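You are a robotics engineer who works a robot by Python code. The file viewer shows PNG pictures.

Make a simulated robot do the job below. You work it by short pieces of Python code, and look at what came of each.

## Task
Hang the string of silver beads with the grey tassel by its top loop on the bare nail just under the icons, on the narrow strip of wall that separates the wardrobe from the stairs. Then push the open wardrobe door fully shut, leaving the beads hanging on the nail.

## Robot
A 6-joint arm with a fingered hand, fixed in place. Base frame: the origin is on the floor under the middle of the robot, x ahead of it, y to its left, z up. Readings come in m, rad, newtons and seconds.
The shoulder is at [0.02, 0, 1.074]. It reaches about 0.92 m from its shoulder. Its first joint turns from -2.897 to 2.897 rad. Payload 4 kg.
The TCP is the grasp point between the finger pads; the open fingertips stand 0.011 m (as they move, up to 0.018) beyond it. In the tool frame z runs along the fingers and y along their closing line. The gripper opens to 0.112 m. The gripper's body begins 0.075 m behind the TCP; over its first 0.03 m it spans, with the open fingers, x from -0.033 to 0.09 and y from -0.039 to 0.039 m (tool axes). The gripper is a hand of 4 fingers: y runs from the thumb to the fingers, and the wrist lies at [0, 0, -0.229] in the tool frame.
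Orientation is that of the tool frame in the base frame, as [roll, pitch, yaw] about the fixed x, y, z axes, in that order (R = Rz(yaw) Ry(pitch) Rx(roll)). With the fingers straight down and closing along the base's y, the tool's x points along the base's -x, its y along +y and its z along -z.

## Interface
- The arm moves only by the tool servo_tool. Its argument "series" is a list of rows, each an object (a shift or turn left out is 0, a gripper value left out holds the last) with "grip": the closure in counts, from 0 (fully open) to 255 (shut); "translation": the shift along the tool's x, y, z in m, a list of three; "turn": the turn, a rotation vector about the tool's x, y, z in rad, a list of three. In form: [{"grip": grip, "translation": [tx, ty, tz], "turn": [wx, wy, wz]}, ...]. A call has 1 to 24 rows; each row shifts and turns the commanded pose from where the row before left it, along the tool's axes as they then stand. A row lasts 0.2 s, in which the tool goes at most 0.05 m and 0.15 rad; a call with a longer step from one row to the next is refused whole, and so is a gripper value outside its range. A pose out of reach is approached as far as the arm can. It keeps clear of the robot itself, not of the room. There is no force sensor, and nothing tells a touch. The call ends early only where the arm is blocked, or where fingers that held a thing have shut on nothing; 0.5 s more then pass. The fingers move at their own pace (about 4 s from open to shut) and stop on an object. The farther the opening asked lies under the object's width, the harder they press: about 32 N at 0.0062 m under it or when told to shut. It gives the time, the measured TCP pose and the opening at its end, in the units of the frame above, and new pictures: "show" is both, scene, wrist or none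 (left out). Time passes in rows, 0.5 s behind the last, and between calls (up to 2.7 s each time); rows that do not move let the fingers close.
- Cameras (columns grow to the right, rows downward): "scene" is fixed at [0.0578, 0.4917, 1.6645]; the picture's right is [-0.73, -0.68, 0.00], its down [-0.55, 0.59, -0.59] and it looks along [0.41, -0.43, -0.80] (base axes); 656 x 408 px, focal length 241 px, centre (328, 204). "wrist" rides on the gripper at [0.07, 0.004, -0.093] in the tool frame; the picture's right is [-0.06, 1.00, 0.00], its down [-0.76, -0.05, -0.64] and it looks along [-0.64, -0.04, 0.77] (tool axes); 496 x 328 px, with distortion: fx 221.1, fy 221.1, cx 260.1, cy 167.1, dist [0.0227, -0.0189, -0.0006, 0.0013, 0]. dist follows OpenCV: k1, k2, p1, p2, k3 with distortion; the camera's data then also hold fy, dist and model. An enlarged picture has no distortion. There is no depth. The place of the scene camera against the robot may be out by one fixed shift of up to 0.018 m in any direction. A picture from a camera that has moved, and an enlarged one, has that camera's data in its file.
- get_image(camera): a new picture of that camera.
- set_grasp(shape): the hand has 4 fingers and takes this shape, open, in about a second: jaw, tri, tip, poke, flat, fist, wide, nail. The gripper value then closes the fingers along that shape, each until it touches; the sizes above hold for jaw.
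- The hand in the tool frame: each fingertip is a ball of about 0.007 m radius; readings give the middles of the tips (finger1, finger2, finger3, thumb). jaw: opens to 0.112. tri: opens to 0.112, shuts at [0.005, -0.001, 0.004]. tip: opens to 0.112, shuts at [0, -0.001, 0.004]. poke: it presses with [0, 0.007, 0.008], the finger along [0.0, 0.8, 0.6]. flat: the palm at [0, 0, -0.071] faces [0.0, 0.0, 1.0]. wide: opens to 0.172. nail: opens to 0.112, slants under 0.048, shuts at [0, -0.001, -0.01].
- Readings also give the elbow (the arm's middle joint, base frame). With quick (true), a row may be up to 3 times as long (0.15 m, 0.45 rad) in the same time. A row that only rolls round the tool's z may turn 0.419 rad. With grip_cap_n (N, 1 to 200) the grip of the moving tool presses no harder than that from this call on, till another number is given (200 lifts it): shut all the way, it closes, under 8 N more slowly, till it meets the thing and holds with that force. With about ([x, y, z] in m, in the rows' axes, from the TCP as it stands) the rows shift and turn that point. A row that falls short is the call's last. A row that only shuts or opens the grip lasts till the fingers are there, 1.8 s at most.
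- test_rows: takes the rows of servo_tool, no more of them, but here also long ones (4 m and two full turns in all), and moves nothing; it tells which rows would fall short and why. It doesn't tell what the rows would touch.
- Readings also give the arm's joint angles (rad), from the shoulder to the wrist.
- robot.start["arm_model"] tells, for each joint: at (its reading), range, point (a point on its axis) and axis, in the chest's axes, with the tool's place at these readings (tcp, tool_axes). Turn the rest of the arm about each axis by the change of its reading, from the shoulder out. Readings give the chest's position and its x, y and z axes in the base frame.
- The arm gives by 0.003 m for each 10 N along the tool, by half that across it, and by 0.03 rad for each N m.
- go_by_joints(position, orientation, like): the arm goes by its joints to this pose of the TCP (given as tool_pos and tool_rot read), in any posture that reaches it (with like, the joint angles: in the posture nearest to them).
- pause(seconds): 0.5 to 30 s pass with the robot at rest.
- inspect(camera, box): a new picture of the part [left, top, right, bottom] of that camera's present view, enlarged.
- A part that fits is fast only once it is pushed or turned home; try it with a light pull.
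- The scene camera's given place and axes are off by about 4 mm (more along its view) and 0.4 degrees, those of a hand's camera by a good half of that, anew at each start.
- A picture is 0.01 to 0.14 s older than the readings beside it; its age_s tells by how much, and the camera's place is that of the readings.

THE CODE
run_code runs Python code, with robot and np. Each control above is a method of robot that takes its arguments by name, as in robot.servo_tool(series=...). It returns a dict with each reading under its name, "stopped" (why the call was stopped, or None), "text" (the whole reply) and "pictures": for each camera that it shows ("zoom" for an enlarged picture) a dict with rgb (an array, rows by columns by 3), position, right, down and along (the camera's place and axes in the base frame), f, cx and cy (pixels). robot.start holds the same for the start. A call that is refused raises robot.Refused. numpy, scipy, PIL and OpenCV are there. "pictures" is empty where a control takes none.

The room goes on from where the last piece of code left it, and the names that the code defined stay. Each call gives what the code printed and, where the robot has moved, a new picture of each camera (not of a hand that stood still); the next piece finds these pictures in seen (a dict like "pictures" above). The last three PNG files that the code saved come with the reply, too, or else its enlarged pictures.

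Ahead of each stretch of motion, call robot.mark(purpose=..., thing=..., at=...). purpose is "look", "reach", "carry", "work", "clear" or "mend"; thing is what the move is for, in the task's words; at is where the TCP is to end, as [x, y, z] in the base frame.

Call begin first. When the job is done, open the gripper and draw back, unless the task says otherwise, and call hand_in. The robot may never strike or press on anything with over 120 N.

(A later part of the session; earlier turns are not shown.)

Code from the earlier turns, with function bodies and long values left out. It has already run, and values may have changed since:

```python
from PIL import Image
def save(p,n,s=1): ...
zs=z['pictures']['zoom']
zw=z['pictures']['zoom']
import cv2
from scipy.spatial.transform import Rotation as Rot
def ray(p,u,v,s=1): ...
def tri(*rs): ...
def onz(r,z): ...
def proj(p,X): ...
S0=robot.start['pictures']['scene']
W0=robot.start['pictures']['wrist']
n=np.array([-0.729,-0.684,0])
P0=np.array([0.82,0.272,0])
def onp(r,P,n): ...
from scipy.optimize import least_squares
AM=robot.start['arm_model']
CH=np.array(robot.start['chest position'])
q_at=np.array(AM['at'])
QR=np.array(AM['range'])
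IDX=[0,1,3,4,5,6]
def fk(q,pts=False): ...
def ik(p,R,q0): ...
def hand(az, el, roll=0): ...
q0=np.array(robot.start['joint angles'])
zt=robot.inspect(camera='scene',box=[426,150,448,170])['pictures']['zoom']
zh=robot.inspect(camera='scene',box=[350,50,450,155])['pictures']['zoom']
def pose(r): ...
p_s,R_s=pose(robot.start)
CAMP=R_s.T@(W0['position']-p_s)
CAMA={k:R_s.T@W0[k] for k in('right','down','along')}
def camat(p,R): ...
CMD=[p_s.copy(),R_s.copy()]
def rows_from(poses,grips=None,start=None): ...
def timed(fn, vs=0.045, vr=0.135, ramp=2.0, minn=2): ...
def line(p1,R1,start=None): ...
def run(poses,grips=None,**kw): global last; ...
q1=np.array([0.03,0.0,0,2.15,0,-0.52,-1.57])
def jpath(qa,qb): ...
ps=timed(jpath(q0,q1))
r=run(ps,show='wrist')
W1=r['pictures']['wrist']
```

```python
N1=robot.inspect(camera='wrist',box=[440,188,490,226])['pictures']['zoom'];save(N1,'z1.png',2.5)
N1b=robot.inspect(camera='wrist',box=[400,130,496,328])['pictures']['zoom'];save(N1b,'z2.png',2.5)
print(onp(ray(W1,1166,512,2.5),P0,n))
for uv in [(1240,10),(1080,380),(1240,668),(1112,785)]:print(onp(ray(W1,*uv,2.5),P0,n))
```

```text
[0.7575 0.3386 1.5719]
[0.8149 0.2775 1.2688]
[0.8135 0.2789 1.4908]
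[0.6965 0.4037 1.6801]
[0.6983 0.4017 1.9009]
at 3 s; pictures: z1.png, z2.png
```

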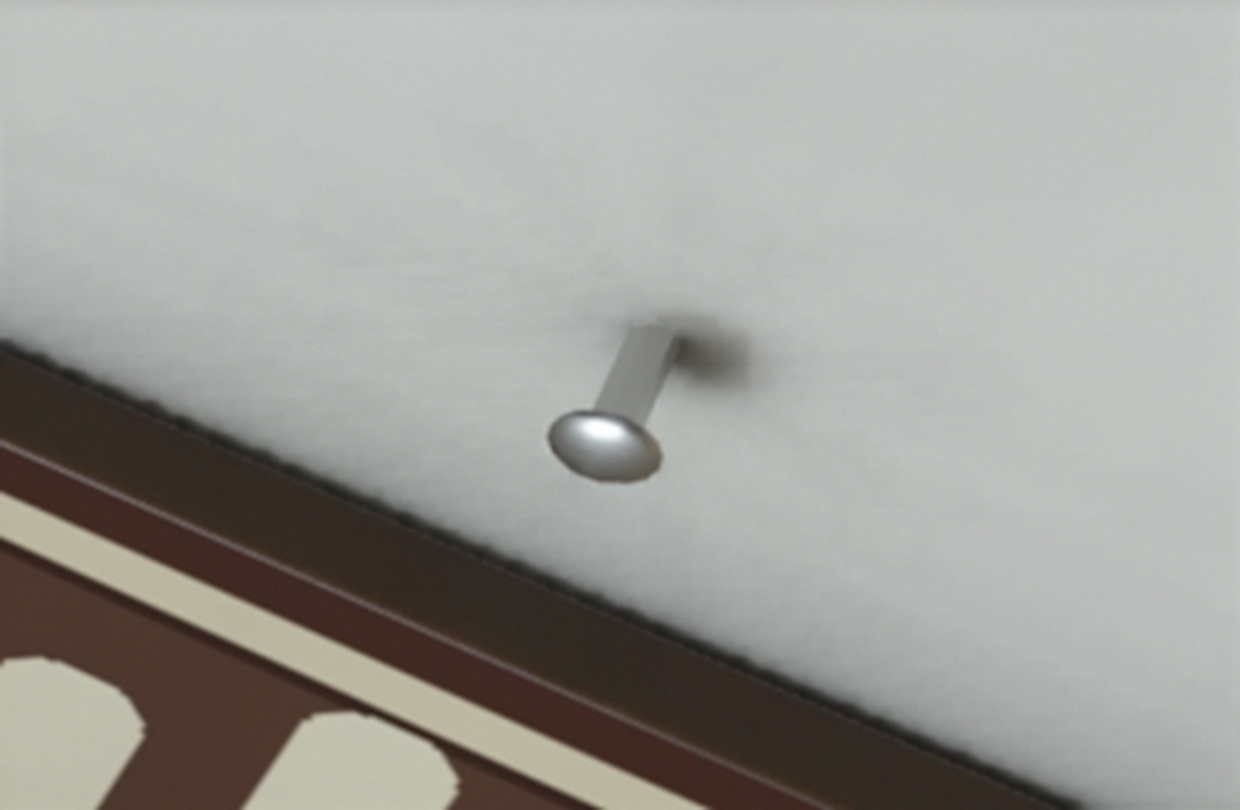

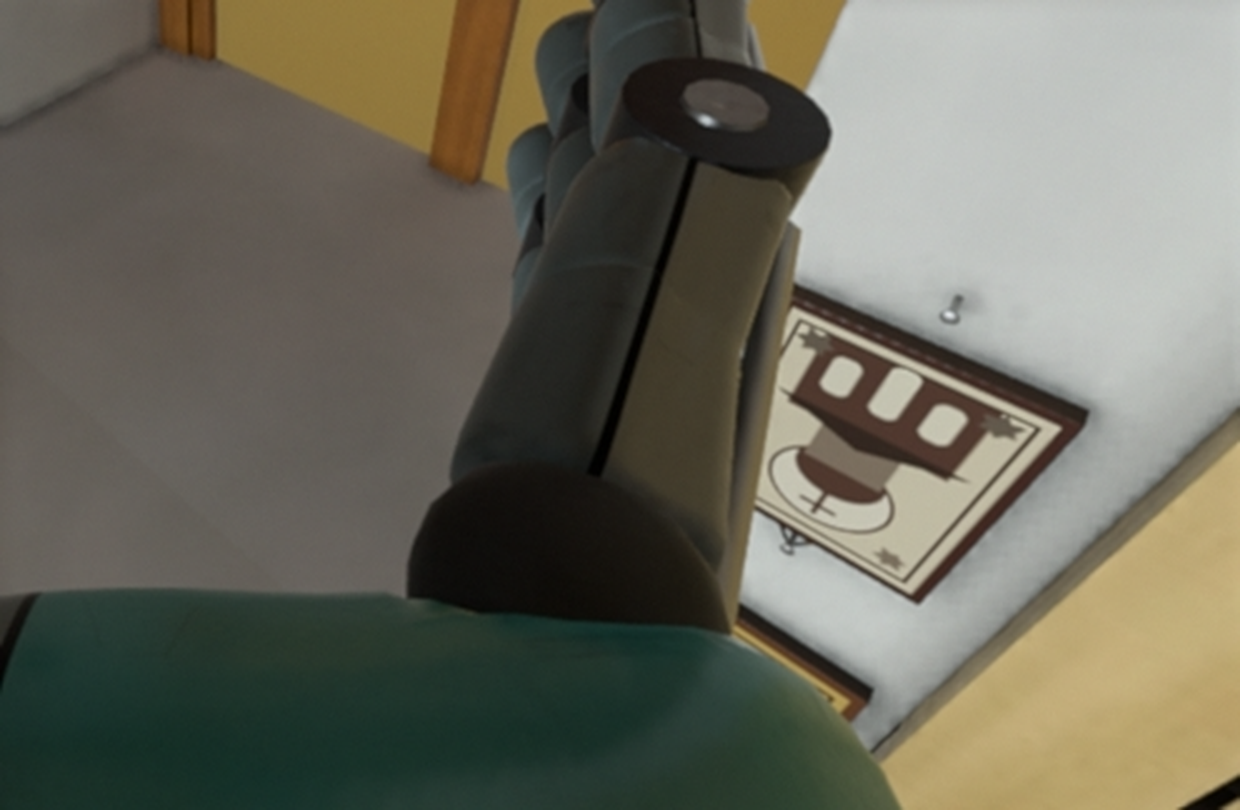

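```python
from scipy.ndimage import map_coordinates,gaussian_filter
def edge(p,a,b,w=4,N=40):
    a=np.array(a,float);b=np.array(b,float);d=(b-a)/np.linalg.norm(b-a);m=np.array([-d[1],d[0]])
    im=gaussian_filter(p['rgb'].astype(float),(0.7,0.7,0));out=[]
    ts=np.arange(-w,w+.01,.1)
    for s in np.linspace(0,1,N):
        c=a+s*(b-a);xy=c[None]+ts[:,None]*m
        v=np.stack([map_coordinates(im[...,k],[xy[:,1],xy[:,0]],order=3,mode='nearest') for k in range(3)],1)
        g=np.linalg.norm(np.gradient(v,axis=0),axis=1);out.append(xy[np.argmax(g)])
    return np.array(out)
def azs(p,pts):
    A=np.array([np.degrees(np.arctan2(*ray(p,*x)[1][[1,0]])) for x in pts]);return A
S1=seen['scene']
E={'S':(S0,(147,3),(268,250)),'W0':(W0,(307,104),(346,205)),'W1':(W1,(493,10),(434,147))}
rs={}
for k,(p,a,b) in E.items():
    A=azs(p,edge(p,a,b,N=20));print(k,A.round(2));a_=np.radians(np.median(A));rs[k]=(p['position']*[1,1,0],np.array([np.cos(a_),np.sin(a_),0]))
print(tri(*rs.values()),tri(rs['S'],rs['W1']),tri(rs['W0'],rs['W1']))
zh1=robot.inspect(camera='scene',box=[290,55,390,125])['pictures']['zoom']
def draw(p,pts,name,s=2):
    im=np.array(Image.fromarray(p['rgb']).resize((int(p['rgb'].shape[1]*s),int(p['rgb'].shape[0]*s)),Image.LANCZOS))
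    for X in pts:
        u=(proj(p,X)+.5)*s-.5;cv2.drawMarker(im,(int(round(u[0])),int(round(u[1]))),(255,0,0),cv2.MARKER_CROSS,12,1)
    Image.fromarray(im).save(name)
p1,R1=pose(last);r1=last
draw(zh,[p_s+R_s@np.array(t) for t in robot.start['fingertips']]+[W0['position']],'z1.png')
draw(zh1,[p1+R1@np.array(t) for t in last['fingertips']]+[W1['position']],'z2.png')
```

```text
S [-15.96 -15.96 -15.98 -15.96 -15.98 -15.97 -15.99 -15.97 -15.99 -15.97
 -16.   -16.   -16.01 -15.98 -16.07 -16.05 -16.06 -16.11 -16.09 -16.1 ]
W0 [22.75 22.82 22.78 22.75 22.81 22.78 22.75 22.8  22.77 22.77 22.74 22.82
 22.79 22.76 22.76 22.76 22.77 22.77 22.77 22.8 ]
W1 [38.66 38.64 38.67 38.65 38.63 38.62 38.71 38.76 38.75 38.73 38.77 38.72
 38.73 38.7  38.7  38.69 38.71 38.71 38.69 38.73]
(array([0.8155, 0.2741, 0.    ]), [0.0004, 0.0013, 0.001]) (array([0.8147, 0.2748, 0.    ]), [0.0, 0.0]) (array([0.8085, 0.2698, 0.    ]), [0.0, 0.0])
at 3 s; pictures: z1.png, z2.png
```

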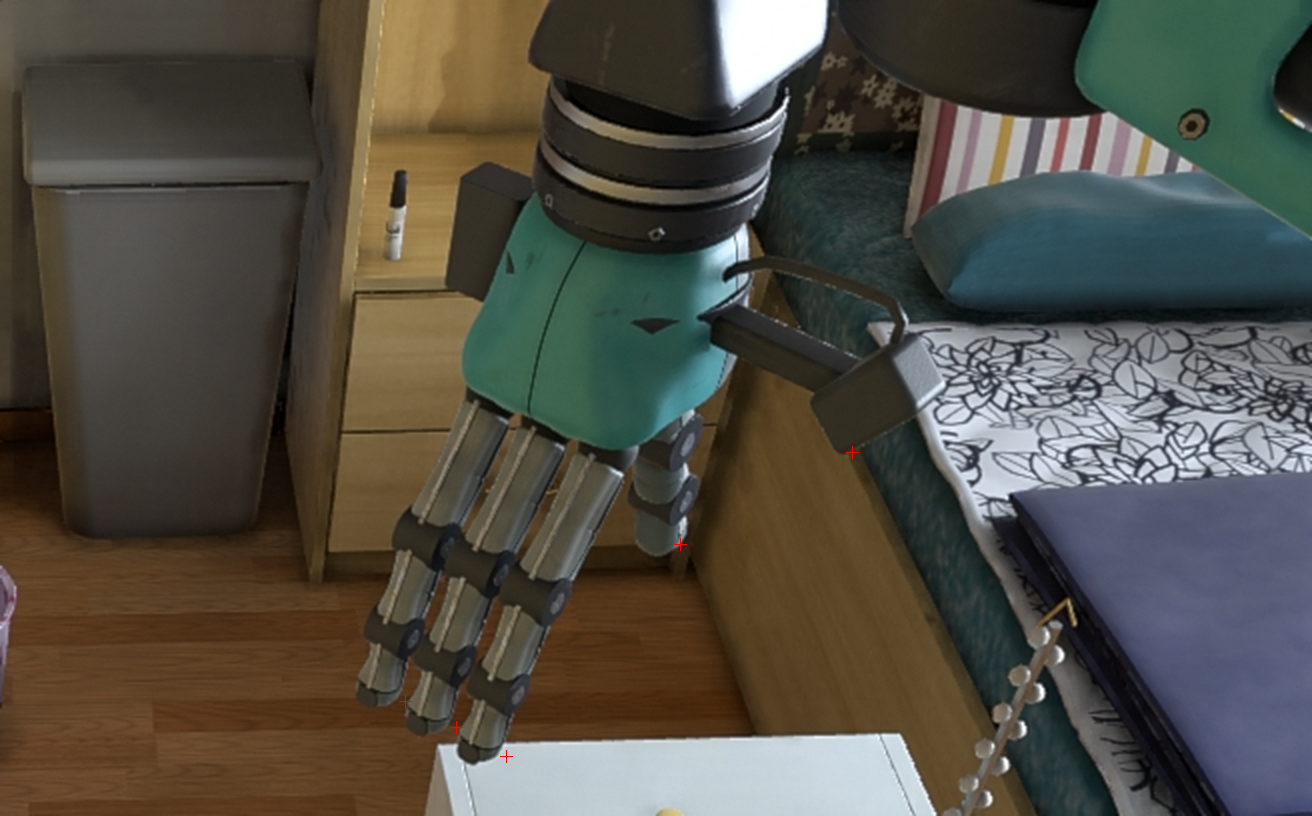

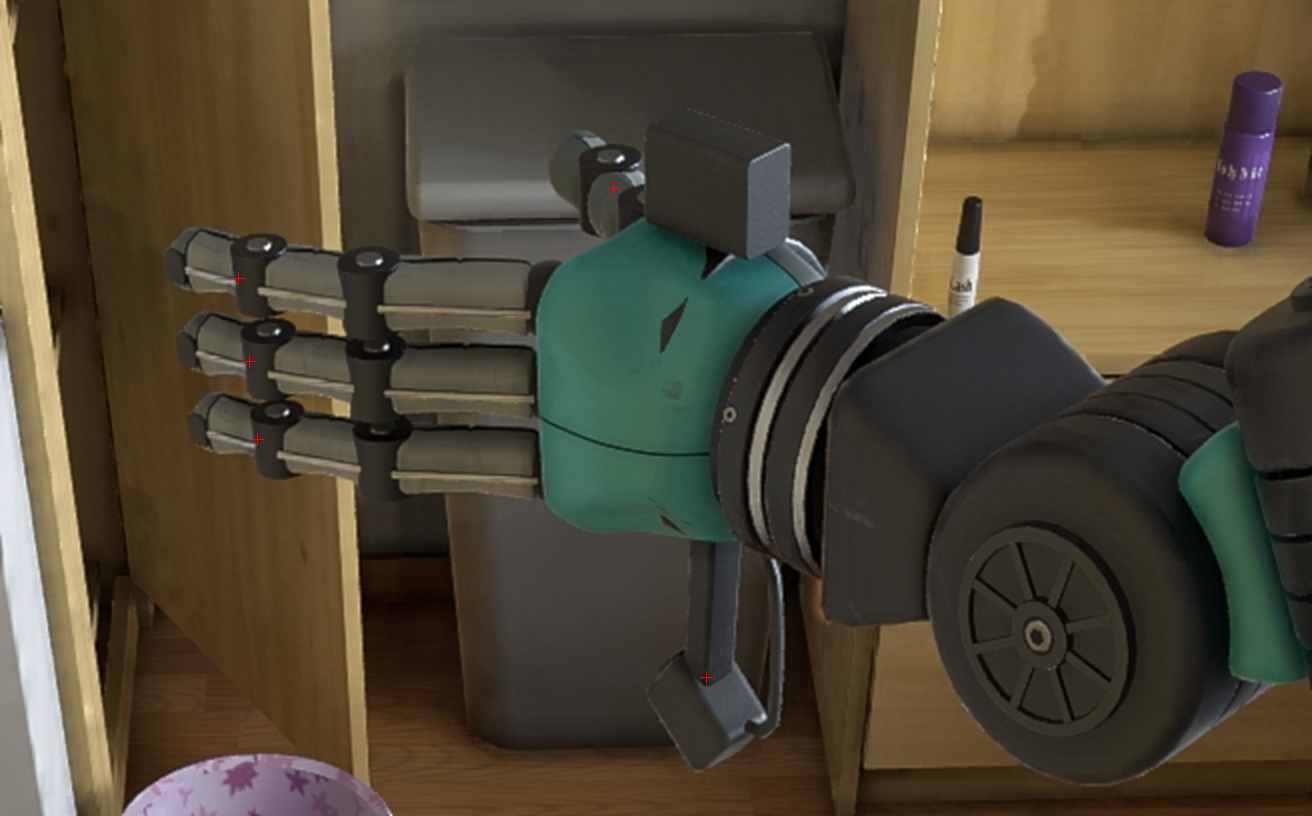

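```python
obs=[(zh,p_s+R_s@np.array(t),uv) for t,uv in zip(robot.start['fingertips'],[(481,741),(428,711),(379,684),(660,533)])]
obs+=[(zh1,p1+R1@np.array(t),uv) for t,uv in zip(r1['fingertips'],[(215,420),(203,341),(192,257),(576,165)])]
def cor(p,x):
    c=dict(p);c['position']=p['position']+x[:3];Rr=Rot.from_rotvec(x[3:]).as_matrix()
    for k in('right','down','along'):c[k]=Rr@p[k]
    return c
eS=edge(S0,(147,3),(268,250),N=20)
def f(x):
    o=[(proj(cor(p,x),X)*2+.5-uv)/4 for p,X,uv in obs]
    A=azs(cor(S0,x),eS)
    return np.r_[np.concatenate(o),x[:3]/0.012,x[3:]/0.005,(A-A.mean())/0.08]
s=least_squares(f,np.zeros(6));SC=s.x;print(SC,s.fun[:16].round(1))
C=lambda p:cor(p,SC)
a_=np.radians(np.median(azs(C(S0),eS)));rs['S']=(C(S0)['position']*[1,1,0],np.array([np.cos(a_),np.sin(a_),0]))
print(tri(*rs.values()));P0=tri(*rs.values())[0]
T=tri(ray(C(zs),566,628,2),ray(zw,137,244,2));print(T);T=T[0]
for n_,uv in dict(rodtop=(802,138),apex=(828,87),rodbot=(605,560),bot=(530,700)).items():
    print(n_,tri(ray(C(zs),*uv,2),(T,np.array([0,0,1.]))))
print('sun',tri(ray(C(zs),498,719,2),ray(zw,260,219,2)))
print('top corner',tri(ray(C(zs),474,367,2),ray(zw,83,493,2)))
print('top corner2',tri(ray(C(S0),931,364,2.5),ray(W0,309,355,2.5)))
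print('top corner3',tri(ray(C(S0),950,468,2.5),ray(W0,410,175,2.5)))
nb=onp(ray(N1,655,332,2.5),P0,n);print('nail base',nb)
for d in (0.008,0.012,0.016,0.02): print(d,onp(ray(N1,605,446,2.5),P0+d*n,n)-nb, (onp(ray(N1,605,446,2.5),P0+d*n,n)-nb)@np.array([0.684,-0.729,0]))
print('icon edge',onp(ray(N1,0,340,2.5),P0,n),onp(ray(N1,1085,808,2.5),P0,n))
# camera box corners in tool frame (on plane y=+0.015)
for uv in [(648,692),(698,771),(752,735),(707,690)]:
    print(R1.T@(onp(ray(C(zh1),*uv,2),p1+R1@[0,0.015,0],R1[:,1])-p1))
for uv in [(811,401),(840,453),(917,405),(890,348)]:
    print(R_s.T@(onp(ray(C(zh),*uv,2),p_s+R_s@[0,0.015,0],R_s[:,1])-p_s))
```

```text
[-0.0056 -0.0077 -0.007   0.0011 -0.0024 -0.0021] [-0.3  0.2  0.4  0.6 -0.2  0.7 -0.5 -1.1 -0.  -0.2  0.6 -0.2  0.1 -0.2
 -0.2  0.2]
(array([0.8049, 0.2676, 0.    ]), [0.0002, 0.0007, 0.0005])
(array([ 0.2744, -0.5756,  0.7831]), [0.0036, 0.0036])
rodtop (array([ 0.2734, -0.5758,  0.971 ]), [0.001, 0.001])
apex (array([ 0.2732, -0.5758,  0.9879]), [0.0012, 0.0012])
rodbot (array([ 0.2722, -0.576 ,  0.8152]), [0.0022, 0.0022])
bot (array([ 0.2731, -0.5758,  0.7541]), [0.0013, 0.0013])
sun (array([ 0.2684, -0.5142,  0.7915]), [0.0038, 0.0038])
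top corner (array([ 0.3655, -0.6945,  0.7645]), [0.004, 0.004])
top corner2 (array([ 0.5804, -0.4285,  0.7989]), [0.0014, 0.0014])
top corner3 (array([ 0.3869, -0.2407,  0.7688]), [0.0023, 0.0023])
nail base [0.7481 0.3282 1.5596]
0.008 [-0.0063 -0.005   0.0068] -0.0006421204259978669
0.012 [-0.0089 -0.0081  0.0039] -0.00018076905775708227
0.016 [-0.0115 -0.0111  0.001 ] 0.00028058231048354505
0.02 [-0.0141 -0.0142 -0.002 ] 0.0007419336787244051
icon edge [0.7736 0.301  1.5863] [0.7213 0.3567 1.5882]
[ 0.0747  0.015  -0.0958]
[ 0.0899  0.015  -0.1129]
[ 0.0727  0.015  -0.1306]
[ 0.0665  0.015  -0.1157]
[ 0.0674  0.015  -0.1036]
[ 0.0791  0.015  -0.094 ]
[ 0.0936  0.015  -0.113 ]
[ 0.0824  0.015  -0.1233]
at 3 s; pictures: none, as the robot has not moved
```

```python
SH=CH+np.array([0.02,0,0])
def cyl(az,r,z,el,daz=0):
    return np.array([SH[0]+r*np.cos(np.radians(az)),SH[1]+r*np.sin(np.radians(az)),z]),hand(az+daz,el)
for r_,z_,el in [(0.53,0.99,-5),(0.53,0.99,-10),(0.58,0.92,-5),(0.58,0.92,0),(0.615,0.885,0),(0.615,0.885,-3),(0.6,0.895,0),(0.63,0.87,0),(0.615,0.95,0)]:
    q,e=ik(*cyl(-65.7,r_,z_,el),[1.1,1,0,2,0,-1.5,-1.57]);print(r_,z_,el,q,round(e,4),'sing at',-np.arccos(-0.078/(r_-0.229)))
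for az in (25,30,35,43):
  for h in (0.095,0.105,0.115):
    q,e=ik(nb+0.007*n-[0,0,h],hand(az,0),[-.4,.8,0,.5,0,0,-1.5]);print(az,h,q,round(e,4))
def cpath(a,b):
    a=np.array(a,float);b=np.array(b,float);pa,Ra=cyl(*a);dp=CMD[0]-pa;dw=Rot.from_matrix(Ra.T@CMD[1]).as_rotvec()
    def f(s):
        p,R=cyl(*(a+s*(b-a)));return p+(1-s)*dp,R@Rot.from_rotvec((1-s)*dw).as_matrix()
    return f
def tocyl(p,R):
    d=p-SH;az=np.degrees(np.arctan2(d[1],d[0]))
    return np.array([az,np.hypot(d[0],d[1]),p[2],np.degrees(np.arcsin(R[2,2])),np.degrees(np.arctan2(R[1,2],R[0,2]))-az])
print(tocyl(*CMD))
ps=timed(cpath(tocyl(*CMD),[-65.7,0.53,0.99,-8,0]));print(len(ps),robot.test_rows(series=rows_from(ps))['text'])
```

```text
0.53 0.99 -5 [ 1.1467  0.8137  0.      2.4698  0.0003 -1.6254 -1.5704] 0.0 sing at -1.8329240850268373
0.53 0.99 -10 [ 1.1466  0.7485  0.      2.4728  0.0007 -1.4759 -1.57  ] 0.0 sing at -1.8329240850268373
0.58 0.92 -5 [ 1.1467  1.0251  0.      2.2368  0.0003 -1.6038 -1.5703] 0.0 sing at -1.7948894190962674
0.58 0.92 0 [ 1.1467  1.0815  0.      2.213   0.0002 -1.7236 -1.5705] 0.0 sing at -1.7948894190962674
0.615 0.885 0 [ 1.1467  1.1772  0.      2.0437  0.0003 -1.65   -1.5704] 0.0 sing at -1.7742699821437002
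0.615 0.885 -3 [ 1.1467  1.1455  0.      2.0617  0.0004 -1.5841 -1.5703] 0.0 sing at -1.7742699821437002
0.6 0.895 0 [ 1.1467  1.1495  0.      2.1098  0.0002 -1.6885 -1.5704] 0.0 sing at -1.7826194135083167
0.63 0.87 0 [ 1.1467  1.2189  0.      1.9672  0.0004 -1.6152 -1.5703] 0.0 sing at -1.7665579992906224
0.615 0.95 0 [ 1.1467  1.0033  0.      2.1334  0.0005 -1.5659 -1.5702] 0.0 sing at -1.7742699821437002
25 0.095 [-0.4118  0.7247  0.      0.5466 -0.0257  0.2995 -1.5633] 0.0
25 0.105 [-0.4118  0.6979  0.      0.6359 -0.0252  0.237  -1.5649] 0.0
25 0.115 [-0.4119  0.6787  0.      0.7083 -0.0249  0.1838 -1.5663] 0.0
30 0.095 [-0.3558  0.7461  0.      0.5013 -0.1768  0.3187 -1.5149] 0.0
30 0.105 [-0.3564  0.7143  0.      0.6021 -0.1727  0.2508 -1.5276] 0.0
30 0.115 [-0.3567  0.6928  0.      0.6801 -0.1702  0.1952 -1.5375] 0.0
35 0.095 [-0.2999  0.8361  0.      0.3038 -0.34    0.4091 -1.4311] 0.0
35 0.105 [-0.3021  0.7633  0.      0.4991 -0.3231  0.2934 -1.4743] 0.0
35 0.115 [-0.303   0.7315  0.      0.6007 -0.3163  0.2272 -1.4973] 0.0
43 0.095 [-0.2304  0.8723  0.      0.2513 -0.5438  0.372  -1.345 ] 0.0134
43 0.105 [-0.2272  0.8829  0.      0.2518 -0.5524  0.3665 -1.3472] 0.0087
43 0.115 [-0.224   0.8937  0.      0.2522 -0.5611  0.3608 -1.3497] 0.0041
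[-1.7162  0.5382  1.315  -3.3889 -0.0055]
17 every row is in reach
fingertips at the last pose, as now bent (base frame): [[0.297, -0.459, 0.971], [0.298, -0.462, 0.99], [0.299, -0.464, 1.009], [0.182, -0.512, 0.99]]
at 3 s; pictures: scene, wrist
```

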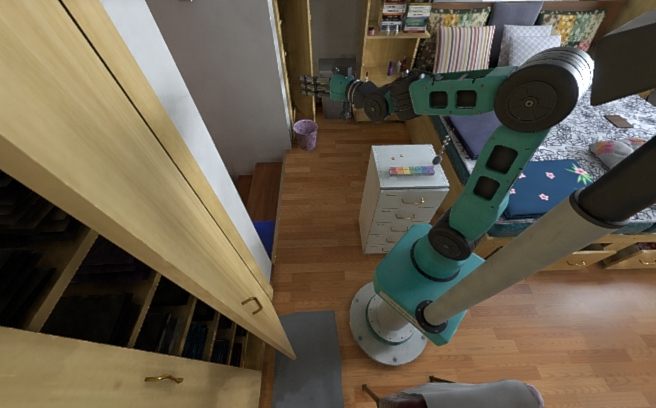

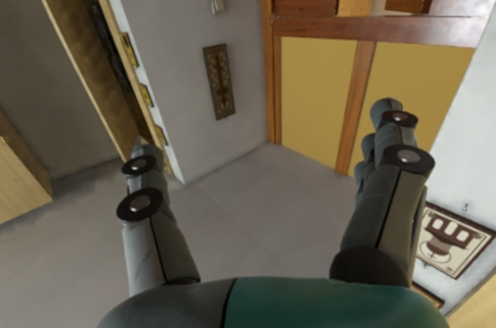

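```python
ps=timed(cpath(tocyl(*CMD),[-65.7,0.535,0.98,-7,0]))
robot.mark(purpose='reach',thing='string of silver beads',at=ps[-1][0].tolist())
r2=run(ps,grips=np.linspace(0,110,len(ps)),show='wrist');W2=r2['pictures']['wrist'];save(W2,'w1.png',2.5);print(r2['fingertips'])
```

```text
t 7.1 pos [ 0.2425 -0.4873  0.9812] err [0.0012 0.0006 0.0012] [ 0.0015 -0.0074 -0.0006] gap 0.0639 q [1.148, 0.82, 0.0, 2.45, -0.038, -1.581, -1.609] None
[[0.0186, 0.0364, 0.0036], [-0.0005, 0.0371, 0.0042], [-0.019, 0.037, 0.0036], [-0.0003, -0.039, 0.0026]]
at 7 s; pictures: scene, wrist, w1.png
```

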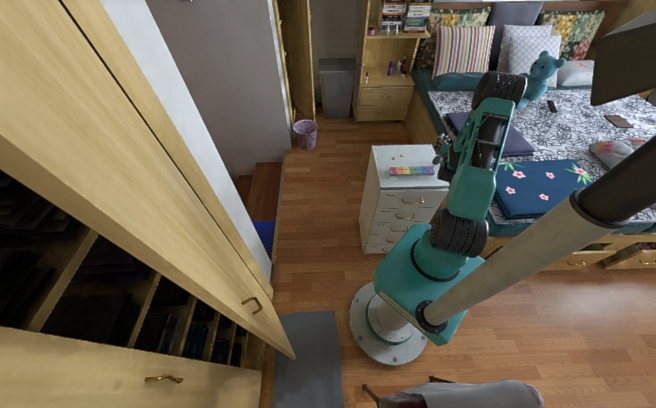

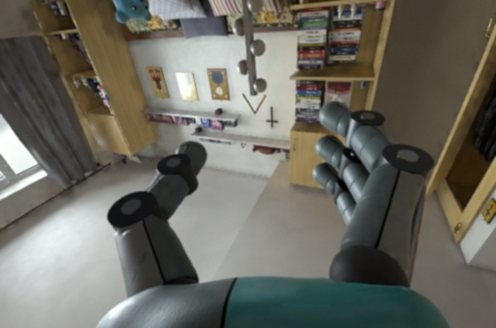

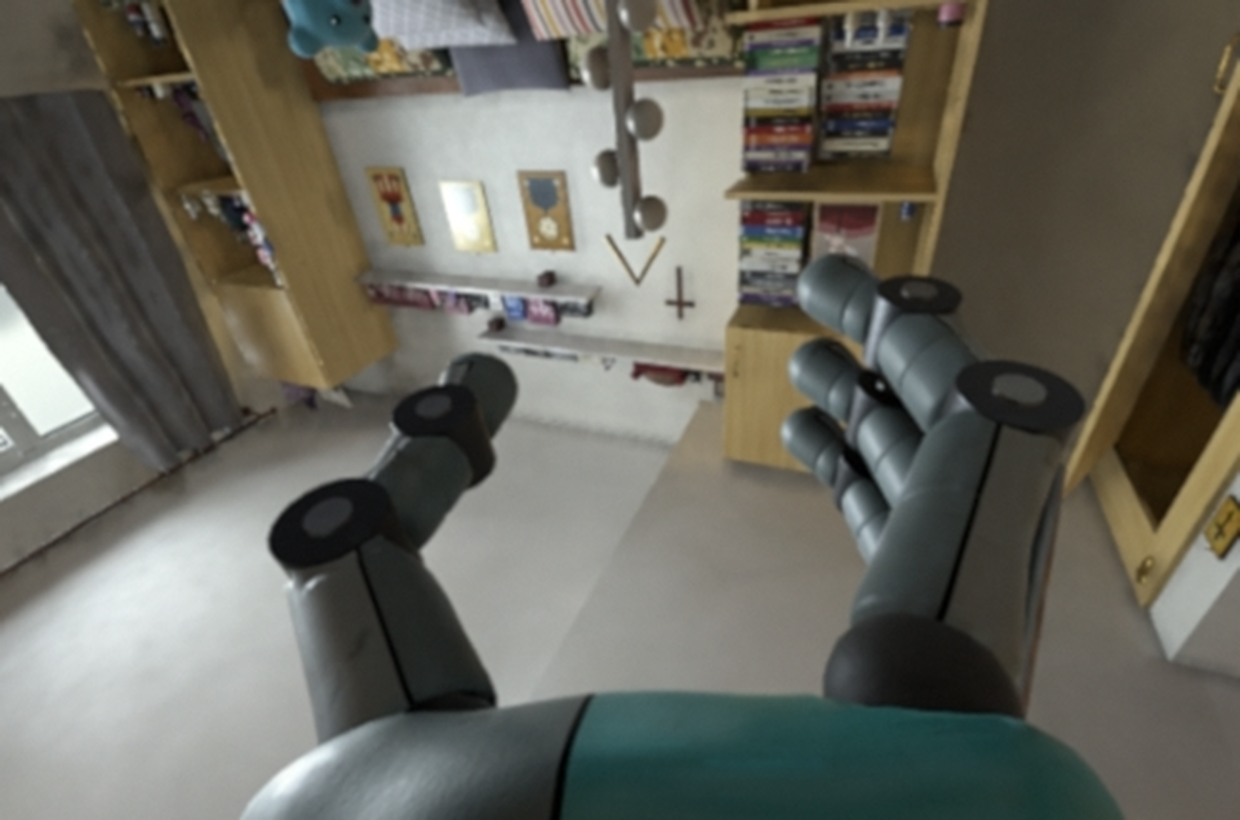

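```python
B2=robot.inspect(camera='wrist',box=[205,52,305,122])['pictures']['zoom'];save(B2,'z1.png',2.5)
B2b=robot.inspect(camera='wrist',box=[170,0,340,122])['pictures']['zoom'];save(B2b,'z2.png',2.5)
p2,R2=pose(r2)
F2=robot.inspect(camera='wrist',box=[140,70,400,230])['pictures']['zoom']
draw(F2,[p2+R2@np.array(t) for t in r2['fingertips']]+[p2],'z3.png',2.5)
print(tri(ray(W2,638,284,2.5),ray(C(zs),828,87,2)),tri(ray(W2,638,284,2.5),ray(zs,828,87,2)))
```

```text
(array([ 0.2729, -0.5736,  0.989 ]), [0.0013, 0.0013]) (array([ 0.2782, -0.5778,  0.9904]), [0.0021, 0.0021])
at 7 s; pictures: z1.png, z2.png, z3.png
```

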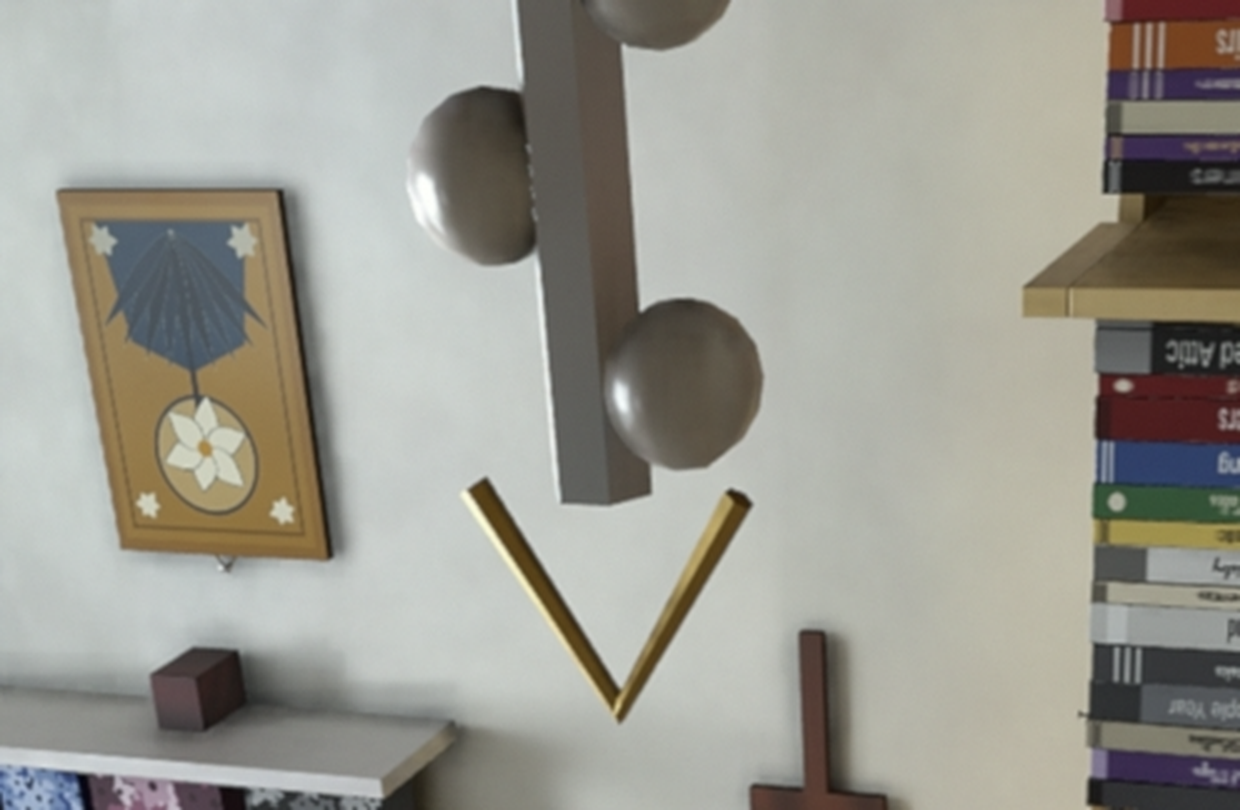

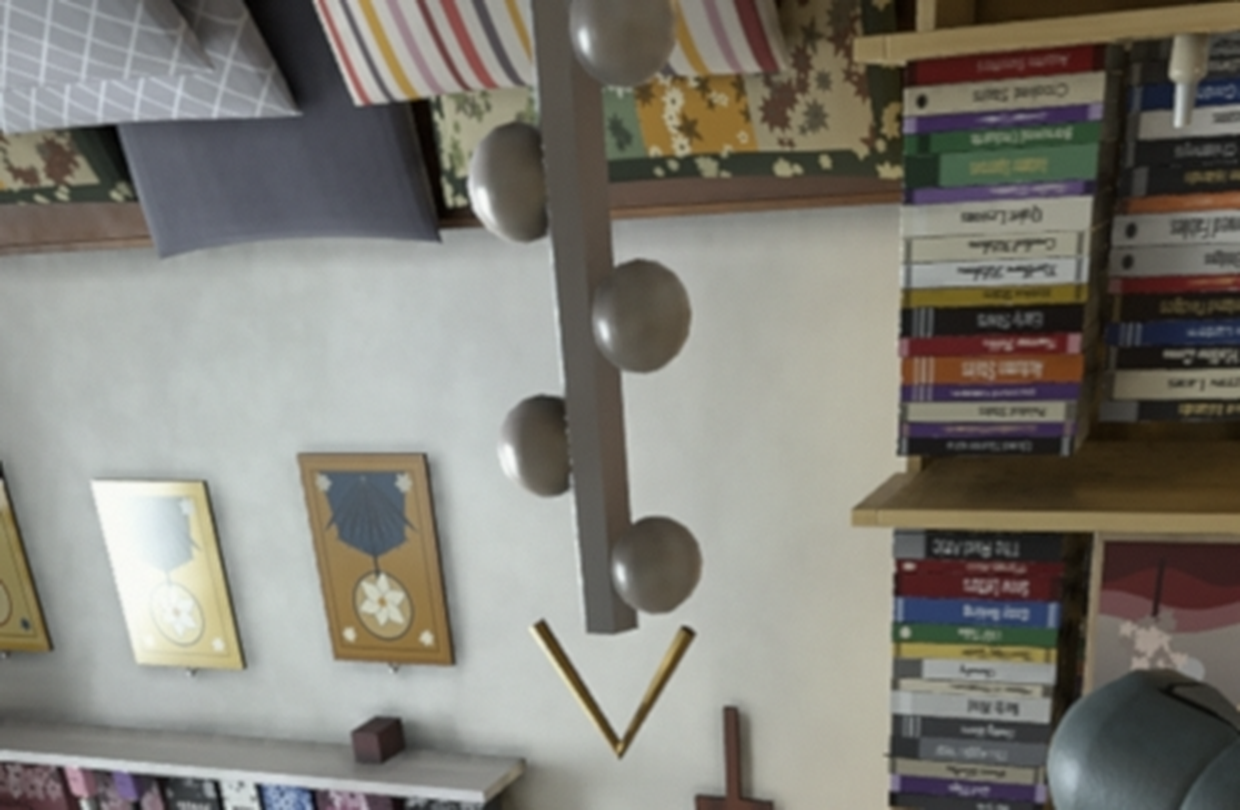

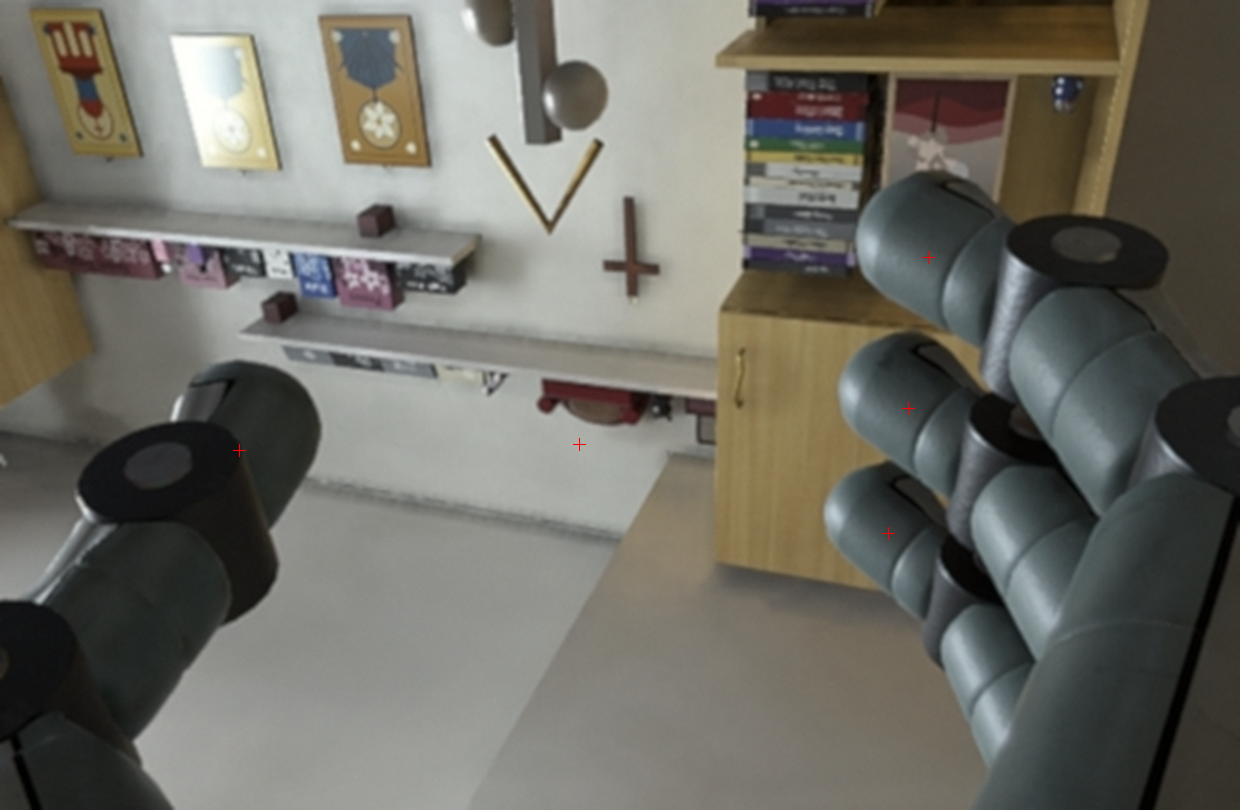

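```python
def arc(p,c,r,a0,a1,w,N=25):
    im=gaussian_filter(p['rgb'].astype(float),(0.6,0.6,0));out=[];ts=np.arange(r-w,r+w,.1)
    for a in np.radians(np.linspace(a0,a1,N)):
        xy=np.array(c)[None]+ts[:,None]*np.array([np.cos(a),np.sin(a)])
        v=np.stack([map_coordinates(im[...,k],[xy[:,1],xy[:,0]],order=3,mode='nearest') for k in range(3)],1)
        out.append(xy[np.argmax(np.linalg.norm(np.gradient(v,axis=0),axis=1))])
    return np.array(out)
def cone(p,pts):
    D=np.array([ray(p,*x)[1] for x in pts]);k=np.ones(len(D),bool)
    for it in range(3):
        v=np.linalg.lstsq(D[k],np.ones(k.sum()),rcond=None)[0];d=v/np.linalg.norm(v);al=np.arccos(1/np.linalg.norm(v))
        e=np.abs(np.arccos(D@d)-al);k=e<=max(np.percentile(e,85),1e-4)
    return d,al,e[k].max()
Ta=robot.inspect(camera='wrist',box=[160,125,225,180])['pictures']['zoom']
Tb=robot.inspect(camera='wrist',box=[300,95,370,195])['pictures']['zoom']
draw(Ta,[p2+R2@np.array(t) for t in r2['fingertips']],'z1.png',2)
draw(Tb,[p2+R2@np.array(t) for t in r2['fingertips']],'z2.png',2)
draw(W1,[p1+R1@np.array(t) for t in r1['fingertips']],'z3.png',6)
Image.open('z3.png').crop((650,500,2650,1300)).save('z3.png')
```

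```text
at 7 s; pictures: z1.png, z2.png, z3.png
```

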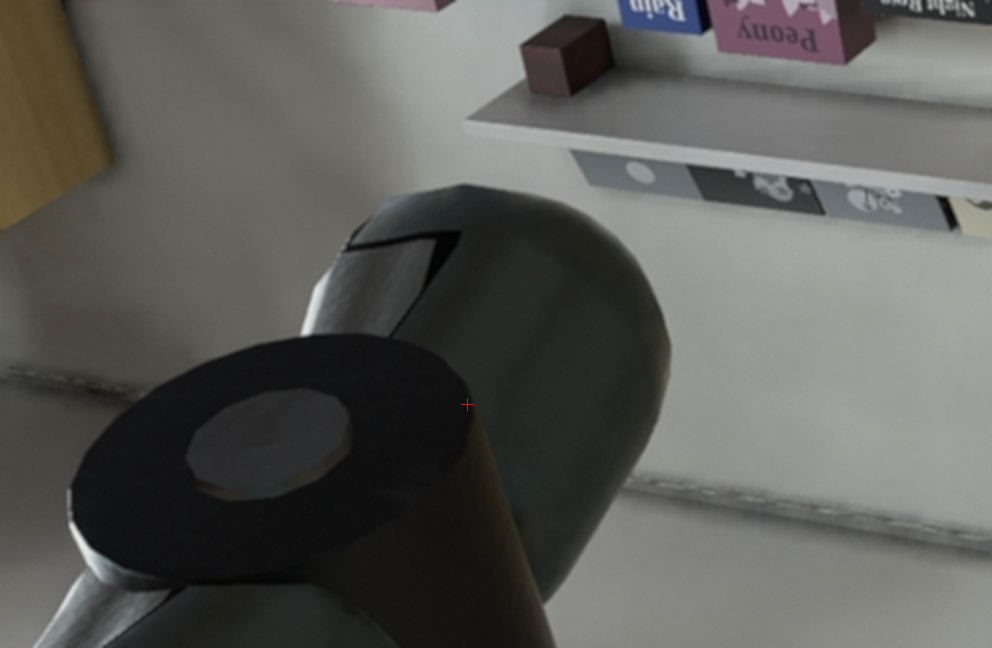

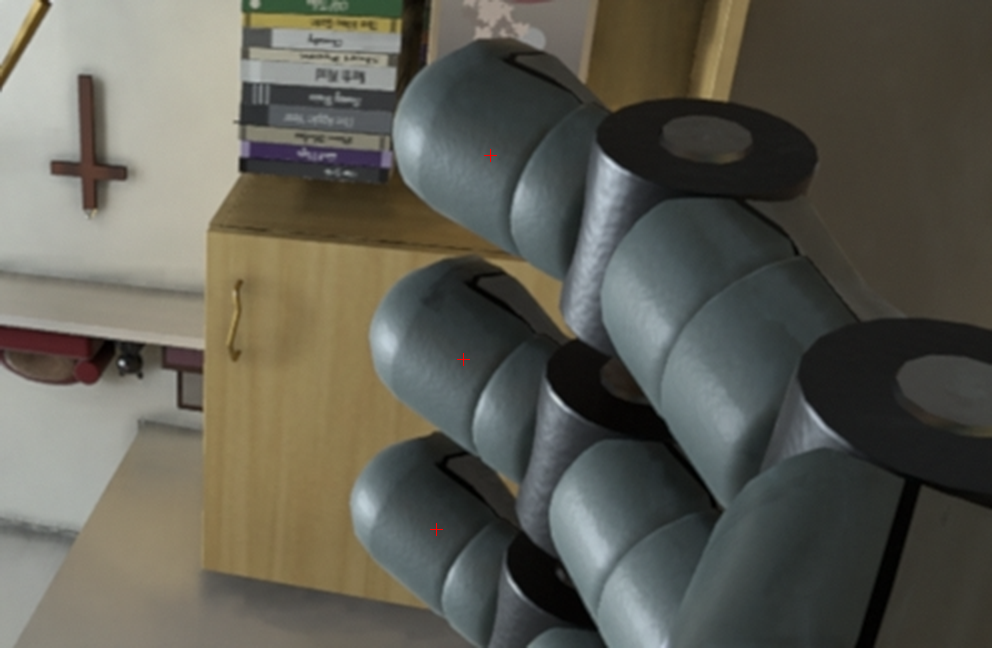

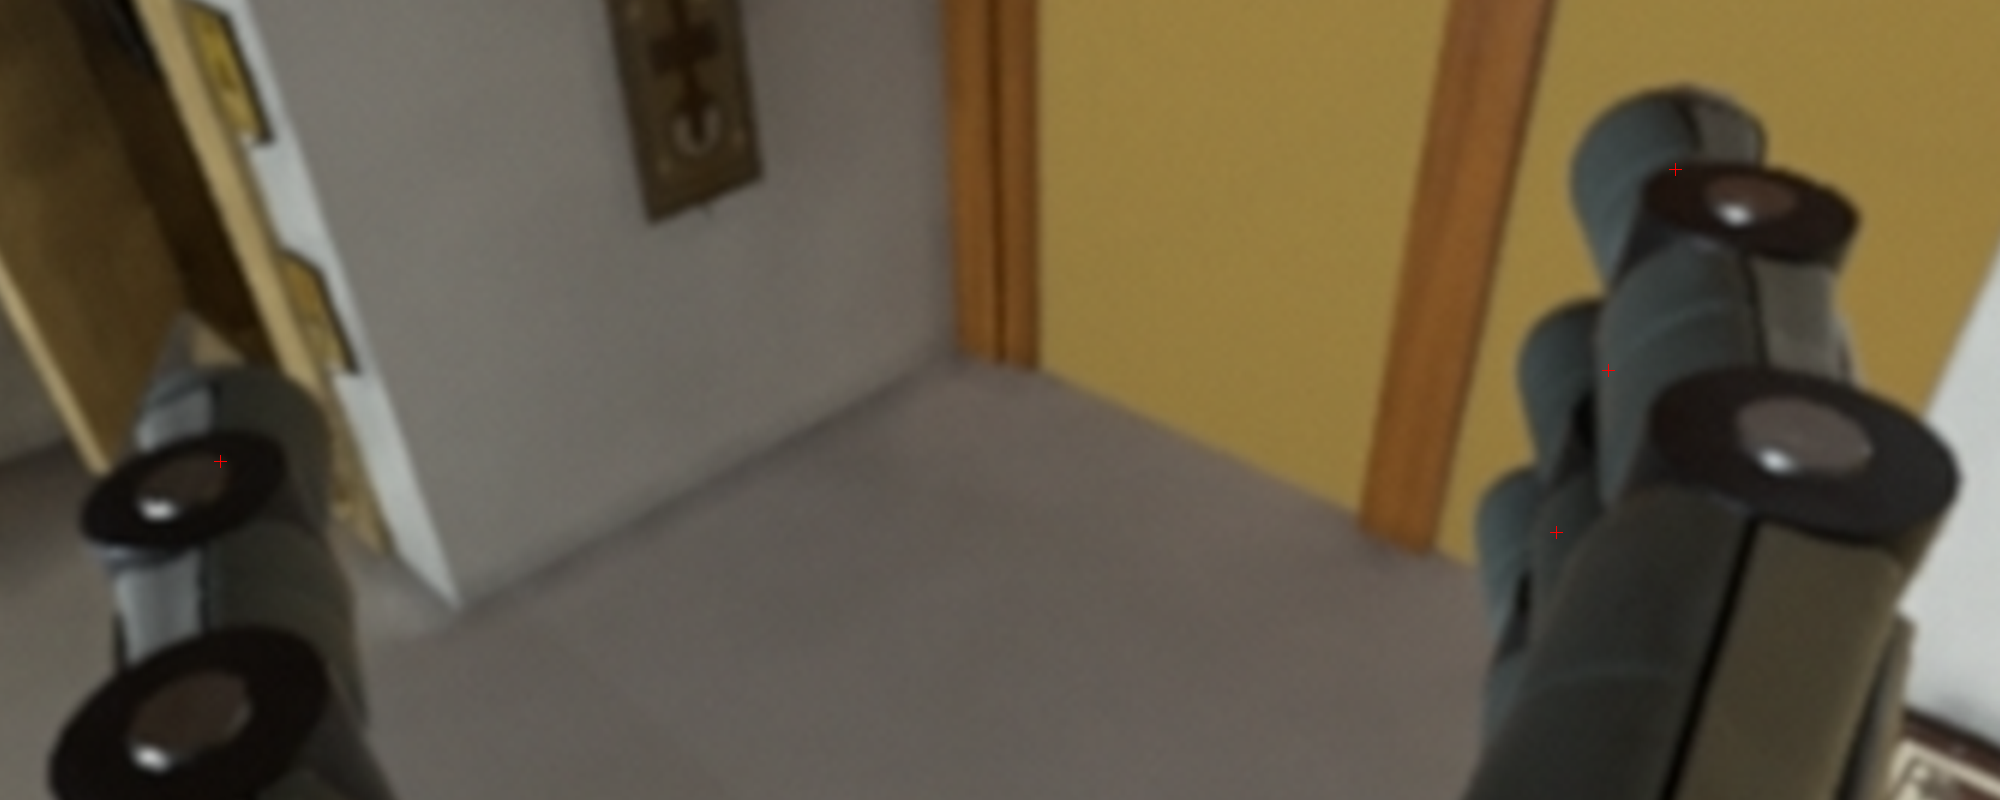

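```python
AP=tri(ray(B2,619,712,2.5),ray(B2,619,712,2.5),ray(B2,619,712,2.5),ray(C(zs),828,87,2))[0];print(AP)
for yaw in (36,42,48):
    nl=np.array([np.sin(np.radians(yaw)),-np.cos(np.radians(yaw)),0]);print(yaw,onp(ray(B2,474,485,2.5),AP,nl)-AP,onp(ray(B2,739,497,2.5),AP,nl)-AP)
nl=np.array([np.sin(np.radians(42)),-np.cos(np.radians(42)),0]);ul=np.array([np.cos(np.radians(42)),np.sin(np.radians(42)),0])
for uv in [(656,564),(546,446),(640,316),(521,182),(622,24)]:
    x=onp(ray(B2b,*uv,2.5),AP,nl);print('w',x[2].round(4),((x-AP)@ul).round(4))
for uv in [(766,163),(797,201),(727,244),(758,281),(690,322),(720,359),(653,398),(684,432),(618,470),(649,503),(585,540),(616,572),(566,628)]:
    x=onp(ray(C(zs),*uv,2),AP,nl);print('s',x[2].round(4),((x-AP)@ul).round(4))
print('rod w',np.linalg.norm(onp(ray(B2,536,280,2.5),AP,R2[:,2])-onp(ray(B2,637,275,2.5),AP,R2[:,2])),'bead',np.linalg.norm(onp(ray(B2,683,298,2.5),AP,R2[:,2])-onp(ray(B2,686,469,2.5),AP,R2[:,2])))
print('wire',np.linalg.norm(onp(ray(B2,462,492,2.5),AP,nl)-onp(ray(B2,486,478,2.5),AP,nl)))
print('tassel',tri(ray(zw,137,244,2),(AP,np.array([0,0,1.]))),tri(ray(zw,232,258,2),(AP,np.array([0,0,1.]))))
print(tocyl(AP,R2))
```

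```text
[ 0.2734 -0.5732  0.989 ]
36 [-0.0073 -0.0053 -0.0174] [ 0.0088  0.0064 -0.0164]
42 [-0.007  -0.0063 -0.0171] [ 0.0083  0.0075 -0.0168]
48 [-0.0066 -0.0074 -0.0168] [ 0.0078  0.0087 -0.0171]
w 0.9643 0.0074
w 0.9507 -0.0057
w 0.9372 0.0073
w 0.9236 -0.0057
w 0.9104 0.0073
s 0.9636 0.0048
s 0.9508 -0.0091
s 0.9357 0.0047
s 0.9227 -0.0093
s 0.9078 0.0046
s 0.8943 -0.0094
s 0.8795 0.0047
s 0.8666 -0.0095
s 0.8516 0.0047
s 0.8387 -0.0095
s 0.8235 0.0045
s 0.8105 -0.0099
s 0.7867 -0.0029
rod w 0.00696398024576853 bead 0.012021783718569752
wire 0.0023165817067569896
tassel (array([ 0.2752, -0.573 ,  0.7823]), [0.0017, 0.0017]) (array([ 0.2803, -0.5724,  0.7483]), [0.007, 0.007])
[-66.2284   0.626    0.989   -6.5772   0.4397]
at 7 s; pictures: none, as the robot has not moved
```

```python
ps=timed(cpath(tocyl(*CMD),[-66.1,0.595,0.897,-1,0]),vs=0.035)
ps2=[cyl(-66.05,0.61,0.889,1),cyl(-66.05,0.622,0.883,3)]
print(len(ps),robot.test_rows(series=rows_from(ps+ps2))['text'])
robot.mark(purpose='reach',thing='string of silver beads',at=ps[-1][0].tolist())
r3=run(ps,grips=np.linspace(115,150,len(ps)),show='wrist');W3=r3['pictures']['wrist'];print(r3['fingertips'])
p3,R3=pose(r3)
B3=robot.inspect(camera='wrist',box=[200,140,310,215])['pictures']['zoom'];draw(B3,[AP],'z1.png',2.5)
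B3b=robot.inspect(camera='wrist',box=[100,0,400,210])['pictures']['zoom'];draw(B3b,[p3+R3@np.array(t) for t in r3['fingertips']],'z2.png',2.5)
```

```text
5 every row is in reach
fingertips at the last pose, as now bent (base frame): [[0.31, -0.558, 0.865], [0.31, -0.557, 0.884], [0.309, -0.556, 0.903], [0.24, -0.587, 0.884]]
t 8.6 pos [ 0.2627 -0.5444  0.8984] err [ 0.0005 -0.0001  0.0014] [-0.0035 -0.0059 -0.0024] gap 0.0483 q [1.152, 1.134, 0.0, 2.131, -0.009, -1.684, -1.581] None
[[0.0192, 0.0298, 0.0045], [-0.0006, 0.0299, 0.0041], [-0.0191, 0.0299, 0.005], [0.0006, -0.0332, 0.0021]]
at 9 s; pictures: scene, wrist, z1.png, z2.png
```

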